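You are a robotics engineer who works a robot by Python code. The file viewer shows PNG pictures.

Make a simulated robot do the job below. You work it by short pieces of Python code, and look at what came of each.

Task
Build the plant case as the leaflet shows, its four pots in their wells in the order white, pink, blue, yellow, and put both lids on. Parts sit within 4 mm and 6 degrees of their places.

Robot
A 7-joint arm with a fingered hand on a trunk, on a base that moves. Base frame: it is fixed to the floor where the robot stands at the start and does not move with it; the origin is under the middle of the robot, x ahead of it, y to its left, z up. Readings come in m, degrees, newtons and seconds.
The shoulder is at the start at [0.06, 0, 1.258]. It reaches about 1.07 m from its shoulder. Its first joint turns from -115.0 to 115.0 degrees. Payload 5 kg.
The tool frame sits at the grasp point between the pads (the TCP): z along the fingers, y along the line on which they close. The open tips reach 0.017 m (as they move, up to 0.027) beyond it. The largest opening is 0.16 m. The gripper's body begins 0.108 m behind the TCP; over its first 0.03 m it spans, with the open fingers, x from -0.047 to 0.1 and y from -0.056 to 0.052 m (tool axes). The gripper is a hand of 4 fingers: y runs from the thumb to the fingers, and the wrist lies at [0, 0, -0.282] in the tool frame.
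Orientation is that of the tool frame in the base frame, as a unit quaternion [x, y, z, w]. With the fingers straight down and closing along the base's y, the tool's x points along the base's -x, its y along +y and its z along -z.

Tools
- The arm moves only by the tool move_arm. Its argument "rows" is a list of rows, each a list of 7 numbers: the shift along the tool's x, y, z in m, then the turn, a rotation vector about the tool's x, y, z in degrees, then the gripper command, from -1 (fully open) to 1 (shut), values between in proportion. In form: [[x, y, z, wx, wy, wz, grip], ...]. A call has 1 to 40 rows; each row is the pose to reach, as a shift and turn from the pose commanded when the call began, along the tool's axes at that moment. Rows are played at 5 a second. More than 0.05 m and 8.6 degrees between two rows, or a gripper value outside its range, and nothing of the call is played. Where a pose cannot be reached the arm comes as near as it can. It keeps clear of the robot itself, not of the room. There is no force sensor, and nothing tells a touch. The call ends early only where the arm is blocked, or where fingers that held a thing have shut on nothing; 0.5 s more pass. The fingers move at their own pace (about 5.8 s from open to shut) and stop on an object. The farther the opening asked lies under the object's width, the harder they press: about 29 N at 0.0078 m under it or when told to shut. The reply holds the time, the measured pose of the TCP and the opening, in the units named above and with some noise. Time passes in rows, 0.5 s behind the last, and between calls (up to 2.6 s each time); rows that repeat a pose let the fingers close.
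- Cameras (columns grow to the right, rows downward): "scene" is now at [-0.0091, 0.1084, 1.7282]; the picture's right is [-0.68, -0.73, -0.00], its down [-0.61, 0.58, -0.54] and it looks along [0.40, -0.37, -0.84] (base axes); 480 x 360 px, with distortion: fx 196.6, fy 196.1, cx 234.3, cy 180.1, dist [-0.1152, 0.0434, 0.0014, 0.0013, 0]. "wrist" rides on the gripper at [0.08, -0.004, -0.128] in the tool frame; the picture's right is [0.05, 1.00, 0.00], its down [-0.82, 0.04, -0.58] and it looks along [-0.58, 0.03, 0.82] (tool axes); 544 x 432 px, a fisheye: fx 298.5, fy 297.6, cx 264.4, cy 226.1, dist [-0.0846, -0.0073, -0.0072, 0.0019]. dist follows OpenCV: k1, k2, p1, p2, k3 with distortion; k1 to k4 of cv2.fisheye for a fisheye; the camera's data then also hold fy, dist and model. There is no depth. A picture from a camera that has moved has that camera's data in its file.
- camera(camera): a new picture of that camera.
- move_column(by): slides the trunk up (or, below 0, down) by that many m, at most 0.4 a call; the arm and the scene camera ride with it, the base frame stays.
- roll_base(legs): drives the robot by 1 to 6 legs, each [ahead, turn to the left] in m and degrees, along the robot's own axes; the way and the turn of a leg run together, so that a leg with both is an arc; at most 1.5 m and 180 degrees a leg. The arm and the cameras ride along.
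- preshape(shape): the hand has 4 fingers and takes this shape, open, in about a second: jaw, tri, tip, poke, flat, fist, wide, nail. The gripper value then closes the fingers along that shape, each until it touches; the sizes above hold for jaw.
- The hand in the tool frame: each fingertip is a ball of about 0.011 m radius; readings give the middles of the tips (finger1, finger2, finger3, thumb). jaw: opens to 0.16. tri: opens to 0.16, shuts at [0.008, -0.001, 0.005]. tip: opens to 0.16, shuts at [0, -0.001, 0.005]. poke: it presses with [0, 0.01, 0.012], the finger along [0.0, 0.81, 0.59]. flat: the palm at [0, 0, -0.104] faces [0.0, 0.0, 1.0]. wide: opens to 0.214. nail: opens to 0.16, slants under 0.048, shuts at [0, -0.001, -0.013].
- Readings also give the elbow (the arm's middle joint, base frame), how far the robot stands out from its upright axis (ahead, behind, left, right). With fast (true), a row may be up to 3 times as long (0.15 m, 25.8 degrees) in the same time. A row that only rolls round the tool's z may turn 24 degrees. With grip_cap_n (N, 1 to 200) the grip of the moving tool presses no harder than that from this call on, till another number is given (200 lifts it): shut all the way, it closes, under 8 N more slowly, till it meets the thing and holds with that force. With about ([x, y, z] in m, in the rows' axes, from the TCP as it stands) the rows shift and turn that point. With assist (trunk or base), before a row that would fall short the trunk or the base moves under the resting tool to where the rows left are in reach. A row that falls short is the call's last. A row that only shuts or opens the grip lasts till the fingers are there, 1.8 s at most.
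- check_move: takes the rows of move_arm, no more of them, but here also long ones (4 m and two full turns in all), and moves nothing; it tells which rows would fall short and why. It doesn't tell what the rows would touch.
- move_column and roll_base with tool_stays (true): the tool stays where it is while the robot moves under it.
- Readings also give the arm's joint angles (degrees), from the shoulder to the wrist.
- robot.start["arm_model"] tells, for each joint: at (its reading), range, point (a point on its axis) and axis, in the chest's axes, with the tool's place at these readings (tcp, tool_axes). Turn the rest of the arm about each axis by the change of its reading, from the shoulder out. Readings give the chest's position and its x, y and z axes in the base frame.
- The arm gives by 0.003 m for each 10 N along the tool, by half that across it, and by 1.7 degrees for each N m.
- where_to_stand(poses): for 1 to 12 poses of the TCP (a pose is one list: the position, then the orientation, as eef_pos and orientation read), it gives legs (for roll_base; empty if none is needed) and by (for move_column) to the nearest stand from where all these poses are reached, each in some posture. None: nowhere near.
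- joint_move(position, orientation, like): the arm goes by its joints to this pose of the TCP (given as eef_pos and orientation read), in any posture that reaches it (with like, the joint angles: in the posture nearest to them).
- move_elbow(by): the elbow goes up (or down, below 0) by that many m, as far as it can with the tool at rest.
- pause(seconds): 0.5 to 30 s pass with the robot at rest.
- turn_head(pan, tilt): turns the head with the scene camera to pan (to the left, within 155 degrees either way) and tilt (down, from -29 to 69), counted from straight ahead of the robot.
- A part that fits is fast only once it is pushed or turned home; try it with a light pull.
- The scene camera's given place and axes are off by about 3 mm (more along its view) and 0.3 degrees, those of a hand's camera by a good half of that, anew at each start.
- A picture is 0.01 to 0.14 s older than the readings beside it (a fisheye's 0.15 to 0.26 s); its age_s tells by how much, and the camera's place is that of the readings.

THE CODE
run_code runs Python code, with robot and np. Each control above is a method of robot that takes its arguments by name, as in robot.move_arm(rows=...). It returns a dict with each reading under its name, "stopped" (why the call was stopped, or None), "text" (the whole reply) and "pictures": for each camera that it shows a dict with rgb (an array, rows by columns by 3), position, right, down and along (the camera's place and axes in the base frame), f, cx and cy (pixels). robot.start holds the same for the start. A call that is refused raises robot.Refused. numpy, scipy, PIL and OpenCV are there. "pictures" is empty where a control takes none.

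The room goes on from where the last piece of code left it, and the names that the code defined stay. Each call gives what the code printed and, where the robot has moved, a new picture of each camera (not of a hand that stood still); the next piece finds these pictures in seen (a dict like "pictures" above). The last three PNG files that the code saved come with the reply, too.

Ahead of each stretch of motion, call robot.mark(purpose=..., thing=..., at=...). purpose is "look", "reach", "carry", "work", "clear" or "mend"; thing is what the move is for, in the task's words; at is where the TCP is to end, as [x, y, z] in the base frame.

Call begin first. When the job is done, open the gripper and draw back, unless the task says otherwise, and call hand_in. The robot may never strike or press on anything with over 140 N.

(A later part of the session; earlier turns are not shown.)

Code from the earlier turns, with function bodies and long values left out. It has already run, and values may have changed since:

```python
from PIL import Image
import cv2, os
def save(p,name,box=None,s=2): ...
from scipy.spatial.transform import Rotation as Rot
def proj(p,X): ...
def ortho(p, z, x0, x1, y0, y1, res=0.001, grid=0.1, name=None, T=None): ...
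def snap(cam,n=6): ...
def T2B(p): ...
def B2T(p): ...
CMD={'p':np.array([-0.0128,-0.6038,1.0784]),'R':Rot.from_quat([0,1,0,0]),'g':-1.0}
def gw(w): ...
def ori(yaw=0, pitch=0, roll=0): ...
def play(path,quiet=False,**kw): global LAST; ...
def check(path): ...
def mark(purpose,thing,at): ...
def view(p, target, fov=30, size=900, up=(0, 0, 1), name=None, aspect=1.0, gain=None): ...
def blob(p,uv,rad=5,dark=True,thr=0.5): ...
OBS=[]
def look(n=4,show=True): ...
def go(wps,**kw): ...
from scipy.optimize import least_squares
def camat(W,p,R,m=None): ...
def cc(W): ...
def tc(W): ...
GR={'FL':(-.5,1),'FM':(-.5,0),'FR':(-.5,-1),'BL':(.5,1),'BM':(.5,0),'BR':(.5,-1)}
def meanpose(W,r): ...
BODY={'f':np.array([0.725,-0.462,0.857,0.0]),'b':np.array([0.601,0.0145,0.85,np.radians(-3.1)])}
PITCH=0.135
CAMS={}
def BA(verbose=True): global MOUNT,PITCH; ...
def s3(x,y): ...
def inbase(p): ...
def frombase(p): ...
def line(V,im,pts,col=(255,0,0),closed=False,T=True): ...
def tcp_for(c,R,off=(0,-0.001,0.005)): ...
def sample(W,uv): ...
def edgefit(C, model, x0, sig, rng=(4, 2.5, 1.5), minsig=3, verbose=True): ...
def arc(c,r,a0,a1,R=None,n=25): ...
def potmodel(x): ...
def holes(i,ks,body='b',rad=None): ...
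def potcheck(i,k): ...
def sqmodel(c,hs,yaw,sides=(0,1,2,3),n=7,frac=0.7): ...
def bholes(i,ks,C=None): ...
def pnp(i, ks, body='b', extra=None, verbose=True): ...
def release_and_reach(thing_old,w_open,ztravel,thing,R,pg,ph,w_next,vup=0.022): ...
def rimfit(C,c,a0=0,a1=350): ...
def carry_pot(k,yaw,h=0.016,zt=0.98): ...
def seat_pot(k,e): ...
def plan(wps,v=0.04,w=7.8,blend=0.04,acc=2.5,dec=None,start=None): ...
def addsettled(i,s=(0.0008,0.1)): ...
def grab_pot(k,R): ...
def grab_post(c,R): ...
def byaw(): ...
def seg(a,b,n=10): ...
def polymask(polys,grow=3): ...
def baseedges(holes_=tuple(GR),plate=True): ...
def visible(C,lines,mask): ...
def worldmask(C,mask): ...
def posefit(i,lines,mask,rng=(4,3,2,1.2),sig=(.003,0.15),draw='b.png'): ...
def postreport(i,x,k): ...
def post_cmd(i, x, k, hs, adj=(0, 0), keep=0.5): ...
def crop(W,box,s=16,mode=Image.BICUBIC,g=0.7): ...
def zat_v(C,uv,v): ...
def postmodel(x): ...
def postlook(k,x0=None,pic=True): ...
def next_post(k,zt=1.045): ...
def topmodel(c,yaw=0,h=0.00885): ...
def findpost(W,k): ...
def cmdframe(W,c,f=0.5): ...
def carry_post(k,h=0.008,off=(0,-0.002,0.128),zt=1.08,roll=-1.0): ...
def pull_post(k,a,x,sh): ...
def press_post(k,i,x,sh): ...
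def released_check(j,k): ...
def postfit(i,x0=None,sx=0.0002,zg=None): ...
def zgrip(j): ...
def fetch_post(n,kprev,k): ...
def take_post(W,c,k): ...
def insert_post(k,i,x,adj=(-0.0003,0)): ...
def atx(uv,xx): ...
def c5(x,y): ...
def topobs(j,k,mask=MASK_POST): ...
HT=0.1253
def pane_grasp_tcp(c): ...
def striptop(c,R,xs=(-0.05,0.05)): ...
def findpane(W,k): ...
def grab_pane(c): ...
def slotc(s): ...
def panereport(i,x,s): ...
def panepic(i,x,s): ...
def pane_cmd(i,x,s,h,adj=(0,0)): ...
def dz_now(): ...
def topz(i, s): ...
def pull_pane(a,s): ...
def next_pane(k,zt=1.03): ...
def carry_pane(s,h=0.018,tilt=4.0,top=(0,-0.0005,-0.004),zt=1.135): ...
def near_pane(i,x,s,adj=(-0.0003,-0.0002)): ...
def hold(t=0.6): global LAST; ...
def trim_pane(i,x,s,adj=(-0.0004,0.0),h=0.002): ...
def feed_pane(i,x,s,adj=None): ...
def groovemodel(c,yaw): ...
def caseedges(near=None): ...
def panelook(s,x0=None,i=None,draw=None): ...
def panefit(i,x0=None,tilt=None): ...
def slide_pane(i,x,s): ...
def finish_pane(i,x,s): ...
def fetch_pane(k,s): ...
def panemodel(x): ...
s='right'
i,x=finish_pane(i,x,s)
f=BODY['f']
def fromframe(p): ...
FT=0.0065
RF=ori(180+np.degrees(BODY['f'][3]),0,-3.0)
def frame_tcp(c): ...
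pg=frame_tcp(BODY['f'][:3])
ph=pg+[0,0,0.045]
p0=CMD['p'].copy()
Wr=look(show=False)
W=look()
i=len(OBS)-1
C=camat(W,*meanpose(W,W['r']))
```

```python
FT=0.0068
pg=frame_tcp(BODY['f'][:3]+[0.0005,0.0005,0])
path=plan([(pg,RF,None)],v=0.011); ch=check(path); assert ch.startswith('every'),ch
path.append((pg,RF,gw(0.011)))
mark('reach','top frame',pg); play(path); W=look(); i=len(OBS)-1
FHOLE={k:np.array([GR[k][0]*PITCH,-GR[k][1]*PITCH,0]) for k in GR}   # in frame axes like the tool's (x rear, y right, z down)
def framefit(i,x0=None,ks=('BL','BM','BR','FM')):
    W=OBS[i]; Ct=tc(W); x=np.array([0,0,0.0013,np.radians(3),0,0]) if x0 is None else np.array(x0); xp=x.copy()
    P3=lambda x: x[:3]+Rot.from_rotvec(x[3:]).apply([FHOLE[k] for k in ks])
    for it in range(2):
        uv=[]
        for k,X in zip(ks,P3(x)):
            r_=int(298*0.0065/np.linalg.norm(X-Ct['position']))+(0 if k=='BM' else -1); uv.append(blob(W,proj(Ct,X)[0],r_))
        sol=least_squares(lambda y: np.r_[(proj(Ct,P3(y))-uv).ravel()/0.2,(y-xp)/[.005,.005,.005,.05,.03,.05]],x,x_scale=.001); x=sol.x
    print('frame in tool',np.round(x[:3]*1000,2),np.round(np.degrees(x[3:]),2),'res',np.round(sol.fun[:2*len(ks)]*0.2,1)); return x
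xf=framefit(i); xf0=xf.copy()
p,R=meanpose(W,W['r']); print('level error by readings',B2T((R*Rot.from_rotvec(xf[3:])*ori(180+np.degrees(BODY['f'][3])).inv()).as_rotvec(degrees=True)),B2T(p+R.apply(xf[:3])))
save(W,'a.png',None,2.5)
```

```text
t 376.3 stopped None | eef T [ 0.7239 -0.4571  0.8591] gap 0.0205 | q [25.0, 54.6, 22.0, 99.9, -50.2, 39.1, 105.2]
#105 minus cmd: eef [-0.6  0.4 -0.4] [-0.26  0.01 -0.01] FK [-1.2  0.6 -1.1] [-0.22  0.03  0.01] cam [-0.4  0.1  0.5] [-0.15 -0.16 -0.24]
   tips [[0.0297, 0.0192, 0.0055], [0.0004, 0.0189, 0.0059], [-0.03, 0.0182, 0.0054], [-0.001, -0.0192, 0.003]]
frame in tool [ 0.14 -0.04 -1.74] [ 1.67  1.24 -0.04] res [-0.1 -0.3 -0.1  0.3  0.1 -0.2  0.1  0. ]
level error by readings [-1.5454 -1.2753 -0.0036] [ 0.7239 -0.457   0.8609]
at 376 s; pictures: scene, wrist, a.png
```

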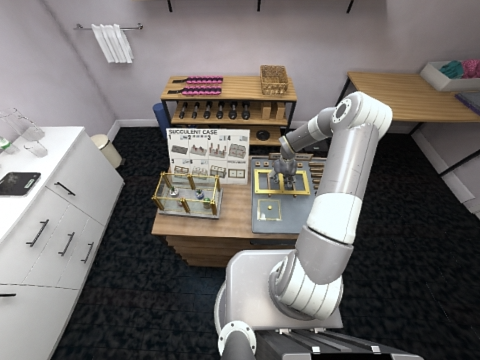

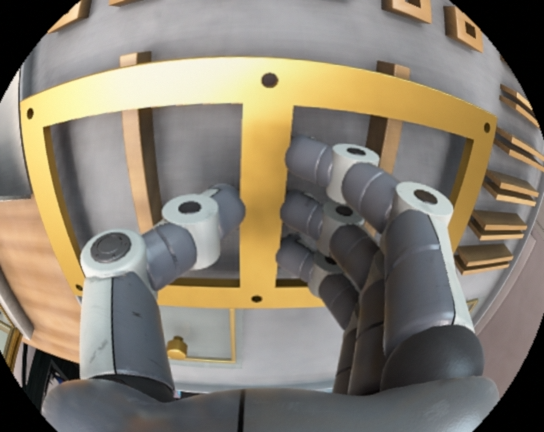

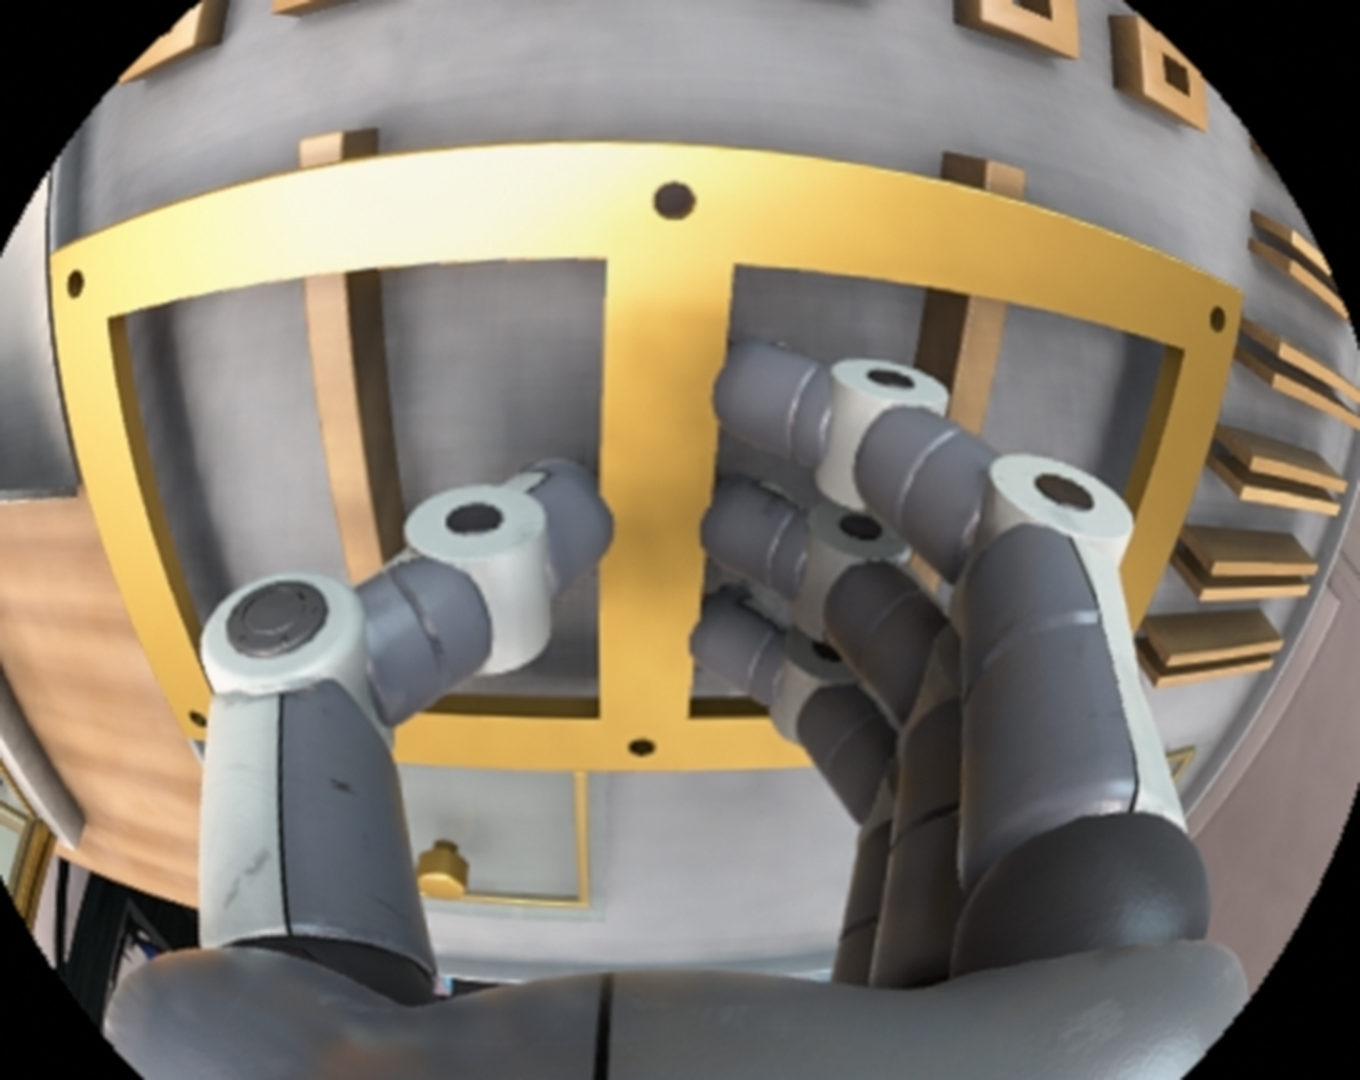

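```python
HAND_FR=[(40,432),(45,385),(80,375),(79,250),(95,230),(135,228),(160,218),(162,200),(205,190),(222,181),(243,195),(246,215),(222,262),(165,295),(178,385),(335,390),(340,325),(305,292),(275,262),(280,190),(283,155),(295,133),(330,140),(372,146),(395,180),(452,195),(452,235),(470,325),(485,345),(485,375),(500,395),(500,432)]
MASK_FH=polymask([HAND_FR],2)
def framelines(a=0.0778,b=0.145,ia=0.056,ib=0.1235,m=0.0112,rh=0.0035):
    L=[seg([a,-b+.004,0],[a,b-.004,0],50),seg([-a,-b+.004,0],[-a,b-.004,0],50)]
    for sg in (-1,1):
        L+=[seg([-a+.004,sg*b,0],[a-.004,sg*b,0],25),seg([-ia+.004,sg*ib,0],[ia-.004,sg*ib,0],20),seg([-ia+.004,sg*m,0],[ia-.004,sg*m,0],20)]
        for s2 in (-1,1): L.append(seg([s2*ia,sg*(m+.004),0],[s2*ia,sg*(ib-.004),0],20))
    for k in GR: L+=[arc(FHOLE[k],rh,0,345,n=24)]*2
    return L
def framefit(i,x0=None,draw=None,dims=False):
    W=OBS[i]; Ct=tc(W); x=np.array([0,0,0.0,np.radians(2.5),0,0]) if x0 is None else np.array(x0)
    Rx=Rot.from_rotvec(x[3:]); L=[Rx.inv().apply(l-x[:3]) for l in visible(Ct,[x[:3]+Rx.apply(l) for l in framelines()],MASK_FH)]
    model=lambda y:[y[:3]+Rot.from_rotvec(y[3:]).apply(l) for l in L]
    x=edgefit(Ct,model,x,[.005,.005,.005,.05,.05,.05],rng=(4,3,2,1.5,1.2))
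    print('frame in tool',np.round(x[:3]*1000,2),np.round(np.degrees(x[3:]),2))
    if draw:
        im=cv2.resize(W['rgb'],None,fx=3,fy=3,interpolation=cv2.INTER_CUBIC)
        for l in model(x):
            for u in proj(Ct,l): cv2.circle(im,tuple(int(a) for a in ((u+.5)*3-.5).round()),1,(255,0,0),-1)
        Image.fromarray(im[:1000]).save(draw)
    return x
xf=framefit(i,xf,'a.png')
print('level error by readings',B2T((R*Rot.from_rotvec(xf[3:])*ori(180+np.degrees(BODY['f'][3])).inv()).as_rotvec(degrees=True)),B2T(p+R.apply(xf[:3])))
p,R=meanpose(OBS[104],OBS[104]['r']); x0=np.r_[R.inv().apply(T2B(BODY['f'][:3]+[0,0.0008,0])-p),(R.inv()*ori(180+np.degrees(BODY['f'][3]))).as_rotvec()]
y=framefit(104,x0); print('before the grip',B2T((R*Rot.from_rotvec(y[3:])*ori(180+np.degrees(BODY['f'][3])).inv()).as_rotvec(degrees=True)),B2T(p+R.apply(y[:3])))
```

```text
edgefit n 323 / 394 med px 0.28
frame in tool [ 0.32  0.1  -1.67] [ 1.91  0.99 -0.17]
level error by readings [-1.3007 -1.0222  0.1199] [ 0.7241 -0.4572  0.8608]
edgefit n 385 / 385 med px 0.19
frame in tool [ 0.83 -3.   46.02] [ 2.99  0.02 -0.05]
before the grip [-0.0963 -0.034   0.0015] [ 0.7246 -0.4567  0.8581]
at 376 s; pictures: a.png
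```

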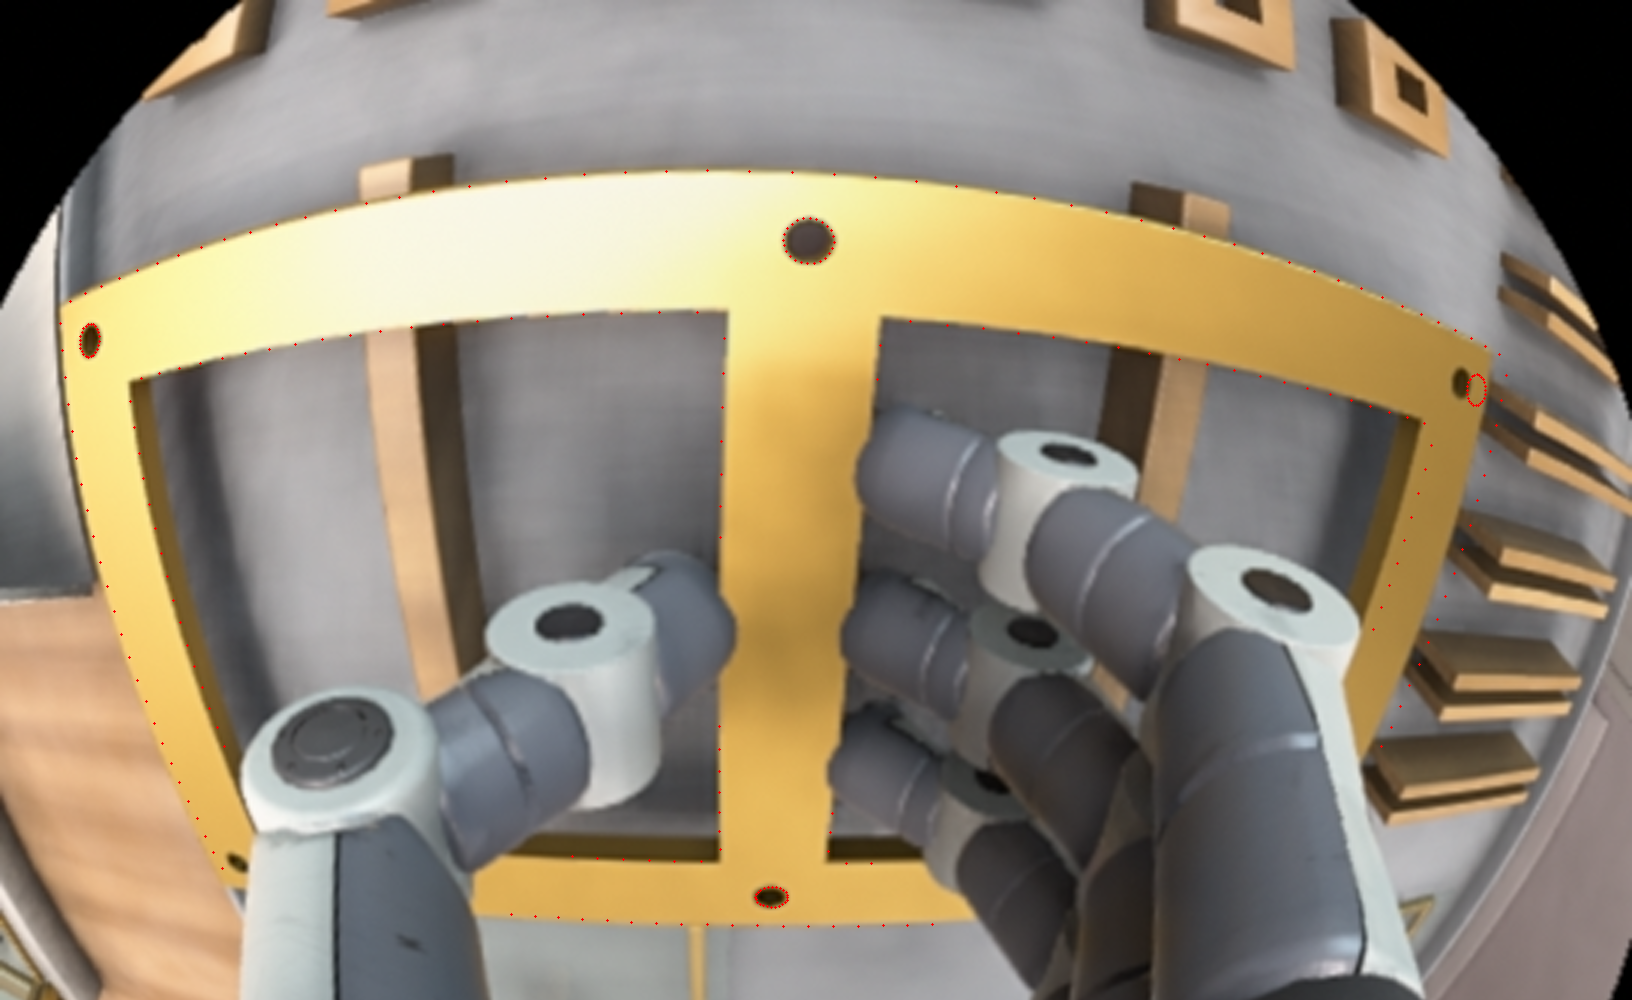

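```python
import inspect
x=framefit(105,[0,0,0.0012,np.radians(3.2),0,0],'a.png')
print(x)
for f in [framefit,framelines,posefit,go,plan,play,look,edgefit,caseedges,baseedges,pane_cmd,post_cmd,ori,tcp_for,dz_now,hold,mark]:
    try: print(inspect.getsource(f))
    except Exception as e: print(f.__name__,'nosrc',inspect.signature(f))
```

```text
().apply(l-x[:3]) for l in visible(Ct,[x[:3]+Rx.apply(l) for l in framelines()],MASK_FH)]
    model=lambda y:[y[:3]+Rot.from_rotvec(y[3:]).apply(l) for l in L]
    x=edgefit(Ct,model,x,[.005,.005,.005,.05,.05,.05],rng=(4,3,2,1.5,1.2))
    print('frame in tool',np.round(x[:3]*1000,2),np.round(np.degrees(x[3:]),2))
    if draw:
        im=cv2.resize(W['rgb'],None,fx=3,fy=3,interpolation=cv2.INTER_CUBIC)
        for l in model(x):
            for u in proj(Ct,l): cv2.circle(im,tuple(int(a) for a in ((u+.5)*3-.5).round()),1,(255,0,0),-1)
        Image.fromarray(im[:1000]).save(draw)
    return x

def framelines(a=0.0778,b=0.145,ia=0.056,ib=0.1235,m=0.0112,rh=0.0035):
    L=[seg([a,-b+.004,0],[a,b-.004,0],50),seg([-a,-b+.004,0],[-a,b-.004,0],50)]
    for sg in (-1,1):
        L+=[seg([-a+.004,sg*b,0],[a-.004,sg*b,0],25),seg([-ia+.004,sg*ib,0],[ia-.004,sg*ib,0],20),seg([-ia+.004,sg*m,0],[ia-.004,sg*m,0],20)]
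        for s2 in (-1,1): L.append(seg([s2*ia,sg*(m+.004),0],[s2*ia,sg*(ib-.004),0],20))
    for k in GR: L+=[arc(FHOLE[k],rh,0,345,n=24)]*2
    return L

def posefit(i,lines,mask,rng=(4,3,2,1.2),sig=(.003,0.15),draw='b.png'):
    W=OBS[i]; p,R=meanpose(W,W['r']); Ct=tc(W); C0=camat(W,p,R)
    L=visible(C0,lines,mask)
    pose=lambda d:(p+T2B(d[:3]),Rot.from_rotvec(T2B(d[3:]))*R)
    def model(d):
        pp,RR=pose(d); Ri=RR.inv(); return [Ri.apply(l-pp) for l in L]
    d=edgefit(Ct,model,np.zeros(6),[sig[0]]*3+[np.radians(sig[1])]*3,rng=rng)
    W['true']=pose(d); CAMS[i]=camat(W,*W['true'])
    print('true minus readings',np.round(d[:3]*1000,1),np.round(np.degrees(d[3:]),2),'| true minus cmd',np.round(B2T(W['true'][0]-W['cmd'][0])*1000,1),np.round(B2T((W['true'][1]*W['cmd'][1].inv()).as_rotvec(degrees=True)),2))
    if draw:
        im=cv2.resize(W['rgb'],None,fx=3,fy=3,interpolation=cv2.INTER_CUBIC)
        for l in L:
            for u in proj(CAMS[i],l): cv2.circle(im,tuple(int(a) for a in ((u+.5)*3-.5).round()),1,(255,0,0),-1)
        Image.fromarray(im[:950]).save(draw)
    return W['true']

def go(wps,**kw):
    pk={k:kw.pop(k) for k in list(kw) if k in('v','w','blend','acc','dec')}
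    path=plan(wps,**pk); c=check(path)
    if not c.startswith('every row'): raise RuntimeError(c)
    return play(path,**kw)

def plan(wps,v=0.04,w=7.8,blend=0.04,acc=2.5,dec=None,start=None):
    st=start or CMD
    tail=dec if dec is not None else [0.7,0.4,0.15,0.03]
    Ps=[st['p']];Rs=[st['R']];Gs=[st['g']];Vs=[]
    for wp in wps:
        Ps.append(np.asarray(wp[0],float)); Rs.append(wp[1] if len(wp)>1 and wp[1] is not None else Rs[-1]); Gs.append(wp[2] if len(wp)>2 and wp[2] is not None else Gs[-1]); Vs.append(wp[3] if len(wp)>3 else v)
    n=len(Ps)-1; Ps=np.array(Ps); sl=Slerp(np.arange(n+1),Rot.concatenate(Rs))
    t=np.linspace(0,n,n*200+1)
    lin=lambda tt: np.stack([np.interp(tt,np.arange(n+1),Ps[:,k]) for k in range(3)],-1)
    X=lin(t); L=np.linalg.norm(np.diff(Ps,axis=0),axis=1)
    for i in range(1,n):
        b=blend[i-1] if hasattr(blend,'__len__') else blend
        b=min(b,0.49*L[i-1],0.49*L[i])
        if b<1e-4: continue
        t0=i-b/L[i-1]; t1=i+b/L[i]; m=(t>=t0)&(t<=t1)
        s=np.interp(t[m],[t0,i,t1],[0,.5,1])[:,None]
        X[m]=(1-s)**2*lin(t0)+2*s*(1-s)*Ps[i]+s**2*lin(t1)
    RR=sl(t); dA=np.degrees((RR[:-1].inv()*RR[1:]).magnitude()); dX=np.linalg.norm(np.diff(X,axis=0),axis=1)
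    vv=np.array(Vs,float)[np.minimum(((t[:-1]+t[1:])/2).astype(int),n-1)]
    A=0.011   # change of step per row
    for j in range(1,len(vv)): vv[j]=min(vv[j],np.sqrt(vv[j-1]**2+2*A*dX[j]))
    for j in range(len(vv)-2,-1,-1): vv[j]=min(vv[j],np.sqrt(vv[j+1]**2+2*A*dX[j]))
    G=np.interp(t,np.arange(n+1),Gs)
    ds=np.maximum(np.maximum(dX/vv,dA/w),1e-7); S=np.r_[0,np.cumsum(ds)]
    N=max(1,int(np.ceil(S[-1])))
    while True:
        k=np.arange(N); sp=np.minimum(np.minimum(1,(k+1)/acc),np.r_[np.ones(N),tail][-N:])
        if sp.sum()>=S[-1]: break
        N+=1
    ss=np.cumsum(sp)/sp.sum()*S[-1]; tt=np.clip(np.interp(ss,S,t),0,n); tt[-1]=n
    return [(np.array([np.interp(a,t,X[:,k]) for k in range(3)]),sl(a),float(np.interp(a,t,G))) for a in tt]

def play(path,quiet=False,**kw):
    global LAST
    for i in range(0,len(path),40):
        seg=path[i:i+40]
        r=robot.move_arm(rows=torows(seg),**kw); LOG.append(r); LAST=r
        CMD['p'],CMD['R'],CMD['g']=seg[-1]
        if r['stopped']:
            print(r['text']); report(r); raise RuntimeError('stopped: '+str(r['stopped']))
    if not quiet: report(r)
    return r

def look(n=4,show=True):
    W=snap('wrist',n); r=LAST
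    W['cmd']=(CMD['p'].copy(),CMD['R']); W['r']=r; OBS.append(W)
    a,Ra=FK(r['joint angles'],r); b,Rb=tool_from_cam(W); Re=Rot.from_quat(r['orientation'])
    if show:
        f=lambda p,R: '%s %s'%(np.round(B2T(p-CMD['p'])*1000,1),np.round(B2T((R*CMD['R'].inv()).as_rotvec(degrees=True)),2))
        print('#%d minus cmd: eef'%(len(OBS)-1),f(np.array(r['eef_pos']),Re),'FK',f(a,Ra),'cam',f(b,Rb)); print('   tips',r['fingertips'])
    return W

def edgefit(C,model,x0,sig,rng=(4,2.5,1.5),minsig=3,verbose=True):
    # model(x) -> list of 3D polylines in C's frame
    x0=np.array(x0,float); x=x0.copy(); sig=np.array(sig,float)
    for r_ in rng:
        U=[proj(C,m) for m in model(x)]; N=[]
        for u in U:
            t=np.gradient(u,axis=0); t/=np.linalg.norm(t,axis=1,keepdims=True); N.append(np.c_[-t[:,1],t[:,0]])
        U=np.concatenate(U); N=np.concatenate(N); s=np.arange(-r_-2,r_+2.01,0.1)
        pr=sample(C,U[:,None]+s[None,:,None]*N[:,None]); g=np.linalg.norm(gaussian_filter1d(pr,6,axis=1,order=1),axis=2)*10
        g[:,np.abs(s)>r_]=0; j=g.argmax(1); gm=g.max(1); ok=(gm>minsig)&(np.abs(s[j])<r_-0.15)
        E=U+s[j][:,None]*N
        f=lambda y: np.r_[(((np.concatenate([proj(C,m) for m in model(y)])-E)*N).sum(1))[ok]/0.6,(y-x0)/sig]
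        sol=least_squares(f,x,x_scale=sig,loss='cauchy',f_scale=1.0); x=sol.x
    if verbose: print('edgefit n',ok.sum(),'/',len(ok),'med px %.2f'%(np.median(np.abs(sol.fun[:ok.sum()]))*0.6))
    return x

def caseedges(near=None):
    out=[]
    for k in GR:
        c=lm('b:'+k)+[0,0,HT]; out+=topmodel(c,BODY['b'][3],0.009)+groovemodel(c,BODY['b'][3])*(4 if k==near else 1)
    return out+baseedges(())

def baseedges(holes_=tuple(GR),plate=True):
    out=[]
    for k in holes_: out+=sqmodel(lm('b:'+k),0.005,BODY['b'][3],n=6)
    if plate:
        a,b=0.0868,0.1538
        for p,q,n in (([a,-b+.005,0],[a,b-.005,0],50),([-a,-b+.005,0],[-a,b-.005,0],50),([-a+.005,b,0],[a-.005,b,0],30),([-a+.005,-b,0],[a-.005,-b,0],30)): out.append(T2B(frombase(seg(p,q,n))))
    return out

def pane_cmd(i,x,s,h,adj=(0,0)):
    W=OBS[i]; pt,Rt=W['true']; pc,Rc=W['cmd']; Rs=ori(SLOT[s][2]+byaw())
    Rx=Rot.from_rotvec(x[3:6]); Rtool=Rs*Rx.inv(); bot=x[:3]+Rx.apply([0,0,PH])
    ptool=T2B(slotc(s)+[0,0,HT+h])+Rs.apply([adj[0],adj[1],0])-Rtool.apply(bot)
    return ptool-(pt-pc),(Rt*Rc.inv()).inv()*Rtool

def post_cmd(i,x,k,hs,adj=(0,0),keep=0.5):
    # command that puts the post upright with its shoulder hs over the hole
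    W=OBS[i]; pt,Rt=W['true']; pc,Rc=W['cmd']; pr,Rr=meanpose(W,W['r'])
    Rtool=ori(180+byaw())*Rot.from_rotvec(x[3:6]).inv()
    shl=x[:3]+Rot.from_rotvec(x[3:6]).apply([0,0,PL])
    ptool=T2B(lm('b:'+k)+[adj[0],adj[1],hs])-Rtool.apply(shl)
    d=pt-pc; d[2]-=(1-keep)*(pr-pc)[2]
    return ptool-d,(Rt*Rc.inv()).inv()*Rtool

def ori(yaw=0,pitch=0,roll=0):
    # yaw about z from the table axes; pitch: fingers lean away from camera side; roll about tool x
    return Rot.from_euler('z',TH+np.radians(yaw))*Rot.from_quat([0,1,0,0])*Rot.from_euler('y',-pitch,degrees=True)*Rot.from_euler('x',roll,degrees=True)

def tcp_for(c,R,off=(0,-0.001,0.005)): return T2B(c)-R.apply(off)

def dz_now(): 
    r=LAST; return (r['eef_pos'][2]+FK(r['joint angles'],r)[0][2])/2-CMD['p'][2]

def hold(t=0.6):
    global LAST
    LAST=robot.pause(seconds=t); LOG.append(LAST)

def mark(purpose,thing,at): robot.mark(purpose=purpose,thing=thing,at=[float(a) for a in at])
at 376 s; pictures: a.png
```

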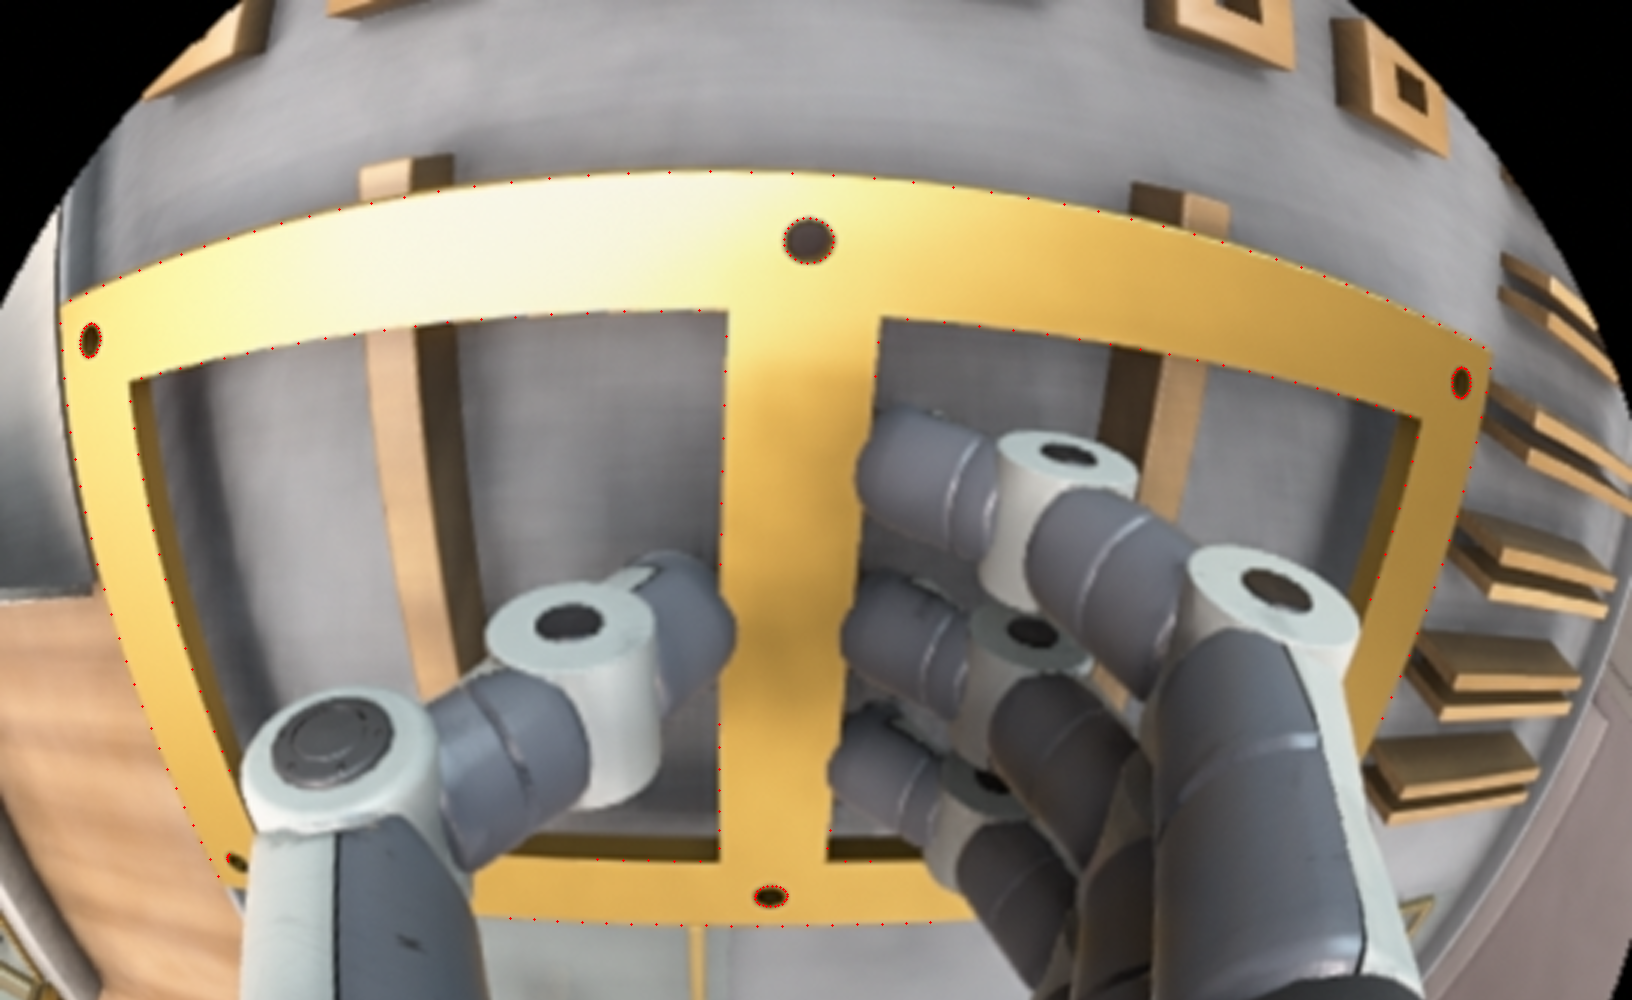

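```python
xf=x.copy()
print(np.round(xf[:3]*1000,2),np.round(np.degrees(xf[3:]),2))
print(LAST['text'])
print(FHOLE, GR)
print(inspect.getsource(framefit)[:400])
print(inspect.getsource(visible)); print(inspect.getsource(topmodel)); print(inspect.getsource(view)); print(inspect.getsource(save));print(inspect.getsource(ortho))
S=snap('scene'); save(S,'b.png',None,3) if False else Image.fromarray(cv2.resize(S['rgb'],None,fx=3,fy=3,interpolation=cv2.INTER_CUBIC)).save('b.png')
```

```text
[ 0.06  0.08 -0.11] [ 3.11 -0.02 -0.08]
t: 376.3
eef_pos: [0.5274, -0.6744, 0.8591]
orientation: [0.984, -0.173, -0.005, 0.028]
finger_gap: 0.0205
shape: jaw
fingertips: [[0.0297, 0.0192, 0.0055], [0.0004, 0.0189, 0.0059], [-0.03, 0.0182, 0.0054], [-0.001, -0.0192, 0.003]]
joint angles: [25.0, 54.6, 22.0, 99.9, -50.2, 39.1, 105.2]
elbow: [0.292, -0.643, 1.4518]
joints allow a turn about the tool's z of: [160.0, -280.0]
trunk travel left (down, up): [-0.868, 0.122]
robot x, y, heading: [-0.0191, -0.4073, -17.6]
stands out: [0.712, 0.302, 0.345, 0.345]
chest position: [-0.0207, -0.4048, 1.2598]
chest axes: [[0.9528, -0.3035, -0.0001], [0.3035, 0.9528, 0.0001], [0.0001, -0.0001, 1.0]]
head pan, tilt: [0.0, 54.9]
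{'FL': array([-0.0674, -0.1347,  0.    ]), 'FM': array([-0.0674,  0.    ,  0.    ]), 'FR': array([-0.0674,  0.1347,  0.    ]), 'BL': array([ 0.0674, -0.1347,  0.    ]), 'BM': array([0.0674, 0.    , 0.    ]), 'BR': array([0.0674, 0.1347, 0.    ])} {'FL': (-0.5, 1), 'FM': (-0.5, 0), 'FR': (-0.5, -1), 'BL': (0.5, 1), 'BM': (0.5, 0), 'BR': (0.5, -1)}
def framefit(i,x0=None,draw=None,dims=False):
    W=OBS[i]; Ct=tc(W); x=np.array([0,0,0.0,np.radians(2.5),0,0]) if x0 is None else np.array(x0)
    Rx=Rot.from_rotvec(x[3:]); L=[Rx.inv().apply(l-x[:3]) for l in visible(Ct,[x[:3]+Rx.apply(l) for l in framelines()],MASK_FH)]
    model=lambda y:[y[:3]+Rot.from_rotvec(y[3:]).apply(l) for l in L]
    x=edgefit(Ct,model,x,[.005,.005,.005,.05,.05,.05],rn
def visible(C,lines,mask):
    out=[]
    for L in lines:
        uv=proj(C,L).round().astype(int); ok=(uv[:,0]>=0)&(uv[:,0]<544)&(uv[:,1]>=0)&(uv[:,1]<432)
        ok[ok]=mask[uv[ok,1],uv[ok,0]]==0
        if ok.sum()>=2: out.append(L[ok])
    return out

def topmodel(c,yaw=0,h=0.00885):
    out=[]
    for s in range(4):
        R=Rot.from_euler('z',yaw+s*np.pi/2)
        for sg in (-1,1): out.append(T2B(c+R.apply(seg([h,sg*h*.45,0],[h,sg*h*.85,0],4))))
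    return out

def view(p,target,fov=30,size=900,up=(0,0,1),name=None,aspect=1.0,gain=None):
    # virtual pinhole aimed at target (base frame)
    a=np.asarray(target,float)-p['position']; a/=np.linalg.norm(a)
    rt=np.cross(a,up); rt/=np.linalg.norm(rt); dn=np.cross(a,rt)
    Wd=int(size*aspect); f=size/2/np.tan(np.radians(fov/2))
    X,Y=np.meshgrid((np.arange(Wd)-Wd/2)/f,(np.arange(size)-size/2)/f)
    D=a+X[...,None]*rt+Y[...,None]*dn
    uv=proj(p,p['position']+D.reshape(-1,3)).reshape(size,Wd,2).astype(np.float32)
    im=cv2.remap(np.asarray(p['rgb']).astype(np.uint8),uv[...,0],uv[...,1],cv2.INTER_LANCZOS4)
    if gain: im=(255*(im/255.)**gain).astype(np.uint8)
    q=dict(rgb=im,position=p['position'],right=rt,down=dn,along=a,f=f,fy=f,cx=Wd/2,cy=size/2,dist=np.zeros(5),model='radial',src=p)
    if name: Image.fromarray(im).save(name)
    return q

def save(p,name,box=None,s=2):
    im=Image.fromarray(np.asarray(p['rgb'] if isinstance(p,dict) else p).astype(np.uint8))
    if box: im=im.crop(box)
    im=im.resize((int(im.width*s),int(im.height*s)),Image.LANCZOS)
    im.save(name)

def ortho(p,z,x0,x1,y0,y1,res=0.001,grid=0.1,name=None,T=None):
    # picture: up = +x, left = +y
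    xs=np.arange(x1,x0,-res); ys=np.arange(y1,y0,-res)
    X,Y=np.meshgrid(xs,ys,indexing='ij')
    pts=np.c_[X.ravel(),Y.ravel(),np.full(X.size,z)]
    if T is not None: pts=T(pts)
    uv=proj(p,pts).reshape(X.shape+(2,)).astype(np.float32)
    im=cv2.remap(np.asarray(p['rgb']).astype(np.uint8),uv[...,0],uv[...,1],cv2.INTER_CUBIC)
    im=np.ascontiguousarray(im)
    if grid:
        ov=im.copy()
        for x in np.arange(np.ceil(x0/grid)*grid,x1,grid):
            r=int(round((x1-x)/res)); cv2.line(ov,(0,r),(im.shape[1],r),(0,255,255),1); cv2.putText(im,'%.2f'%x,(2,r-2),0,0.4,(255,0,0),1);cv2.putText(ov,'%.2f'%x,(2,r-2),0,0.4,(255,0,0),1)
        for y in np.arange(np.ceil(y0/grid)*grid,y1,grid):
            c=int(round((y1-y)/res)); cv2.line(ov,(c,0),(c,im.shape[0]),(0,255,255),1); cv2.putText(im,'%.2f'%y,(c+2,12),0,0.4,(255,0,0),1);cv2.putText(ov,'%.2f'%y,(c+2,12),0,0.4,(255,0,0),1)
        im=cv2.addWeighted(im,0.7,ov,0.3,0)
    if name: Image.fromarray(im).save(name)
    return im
at 376 s; pictures: b.png
```

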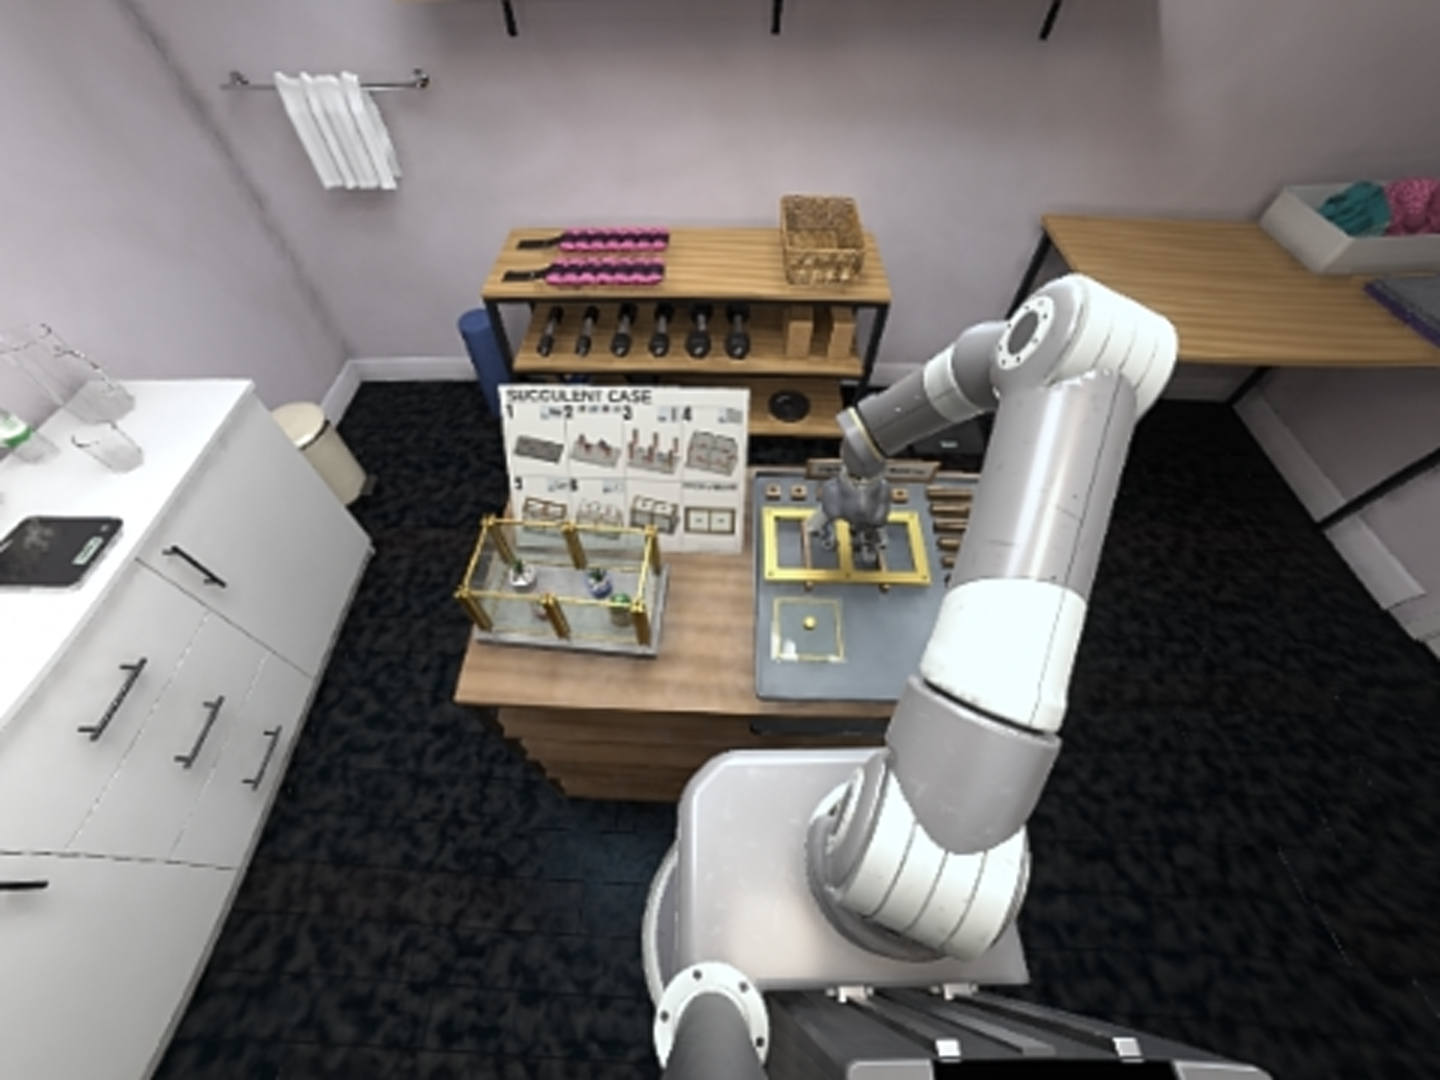

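```python
cF=frombase([0,0,HT+FT])
mark('carry','top frame',T2B(cF))
p0=CMD['p'].copy()
r=go([(p0+[0,0,0.012],None,None,0.006),(p0+T2B([-0.004,0,0.04]),None,None,0.012)],blend=0.005,dec=[0.6,0.25,0.05],acc=2)
W=look(); i=len(OBS)-1
xf=framefit(i,xf,'a.png')
```

```text
t 378.1 stopped None | eef T [ 0.7208 -0.4574  0.8996] gap 0.0204 | q [27.4, 49.7, 24.8, 102.3, -49.4, 42.5, 102.8]
#106 minus cmd: eef [0.3 0.1 0.1] [-0.13 -0.09 -0.12] FK [-0.5 -0.7 -1.1] [-0.12 -0.04 -0.04] cam [-1.  -0.5 -1.6] [-0.06 -0.04 -0.25]
   tips [[0.0297, 0.0192, 0.0055], [0.0004, 0.0189, 0.0059], [-0.03, 0.0182, 0.0054], [-0.001, -0.0192, 0.003]]
edgefit n 405 / 406 med px 0.20
frame in tool [ 0.08 -0.25  0.4 ] [ 3.78  0.08 -0.34]
at 378 s; pictures: scene, wrist, a.png
```

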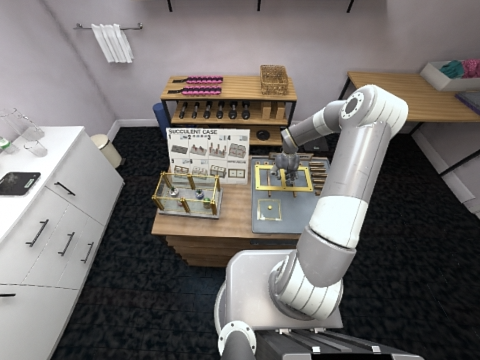

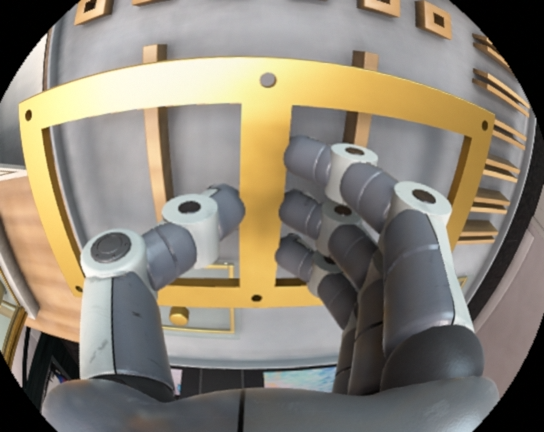

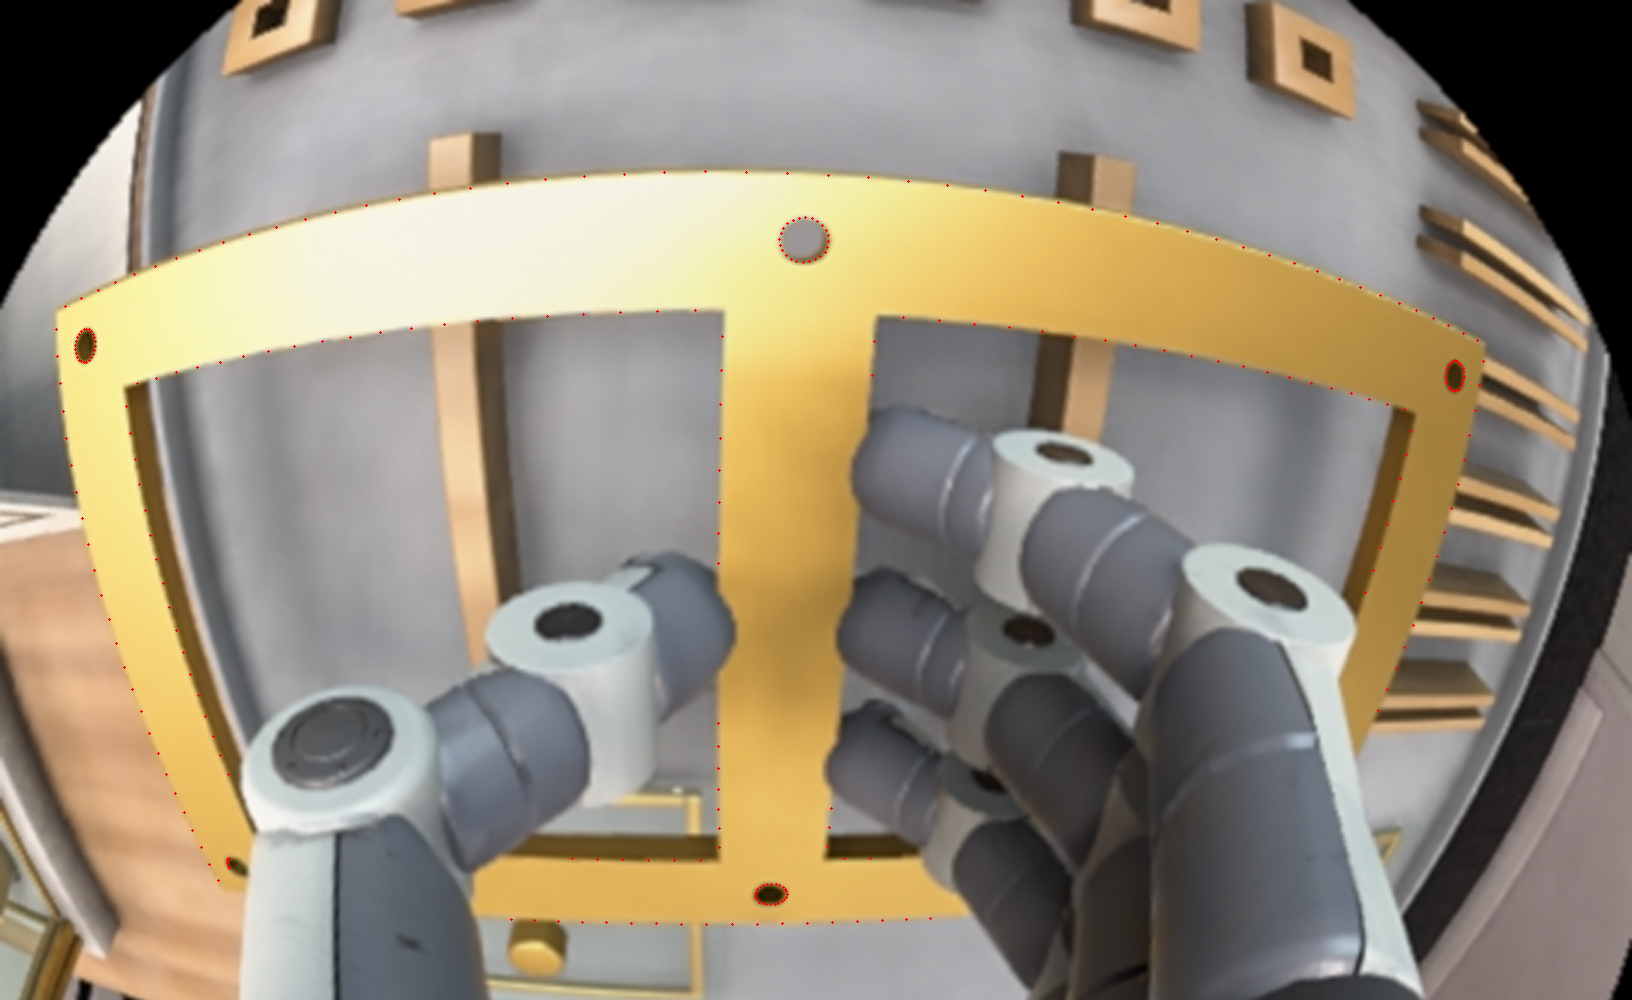

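```python
def frame_tool(x,h,adj=(0,0,0)):
    # tool pose with the frame's underside h over the post tops
    Rt=ori(180+byaw()+adj[2])*Rot.from_rotvec(x[3:6]).inv()
    return T2B(frombase([adj[0],adj[1],HT+FT+h]))-Rt.apply(x[:3]),Rt
ph,Rh=frame_tool(xf,0.040)
print(B2T(ph))
r=go([(T2B([0.635,-0.42,1.045]),None,None,0.03),(ph+T2B([0,-0.01,0.025]),Rh,None,0.04),(ph,None,None,0.015)],blend=[0.08,0.02],dec=[0.7,0.45,0.25,0.1,0.02],acc=2.5)
W=look(); i=len(OBS)-1
xf=framefit(i,xf,'a.png')
```

```text
[0.6001 0.0168 1.0217]
t 383.1 stopped None | eef T [0.5989 0.0176 1.0198] gap 0.0205 | q [-18.6, 44.7, 34.2, 92.0, -49.4, 65.9, 142.1]
#107 minus cmd: eef [-1.2  0.8 -1.9] [-0.09 -0.04 -0.16] FK [ 0.4 -0.7 -3.1] [-0.02 -0.07 -0.1 ] cam [-2.1  0.3 -2.8] [-0.02 -0.08 -0.12]
   tips [[0.0297, 0.0192, 0.0055], [0.0, 0.0178, 0.0061], [-0.0295, 0.0183, 0.0046], [0.0003, -0.0214, 0.0031]]
edgefit n 405 / 407 med px 0.20
frame in tool [ 0.1  -0.69  0.26] [ 3.11 -0.41  0.27]
at 383 s; pictures: scene, wrist, a.png
```

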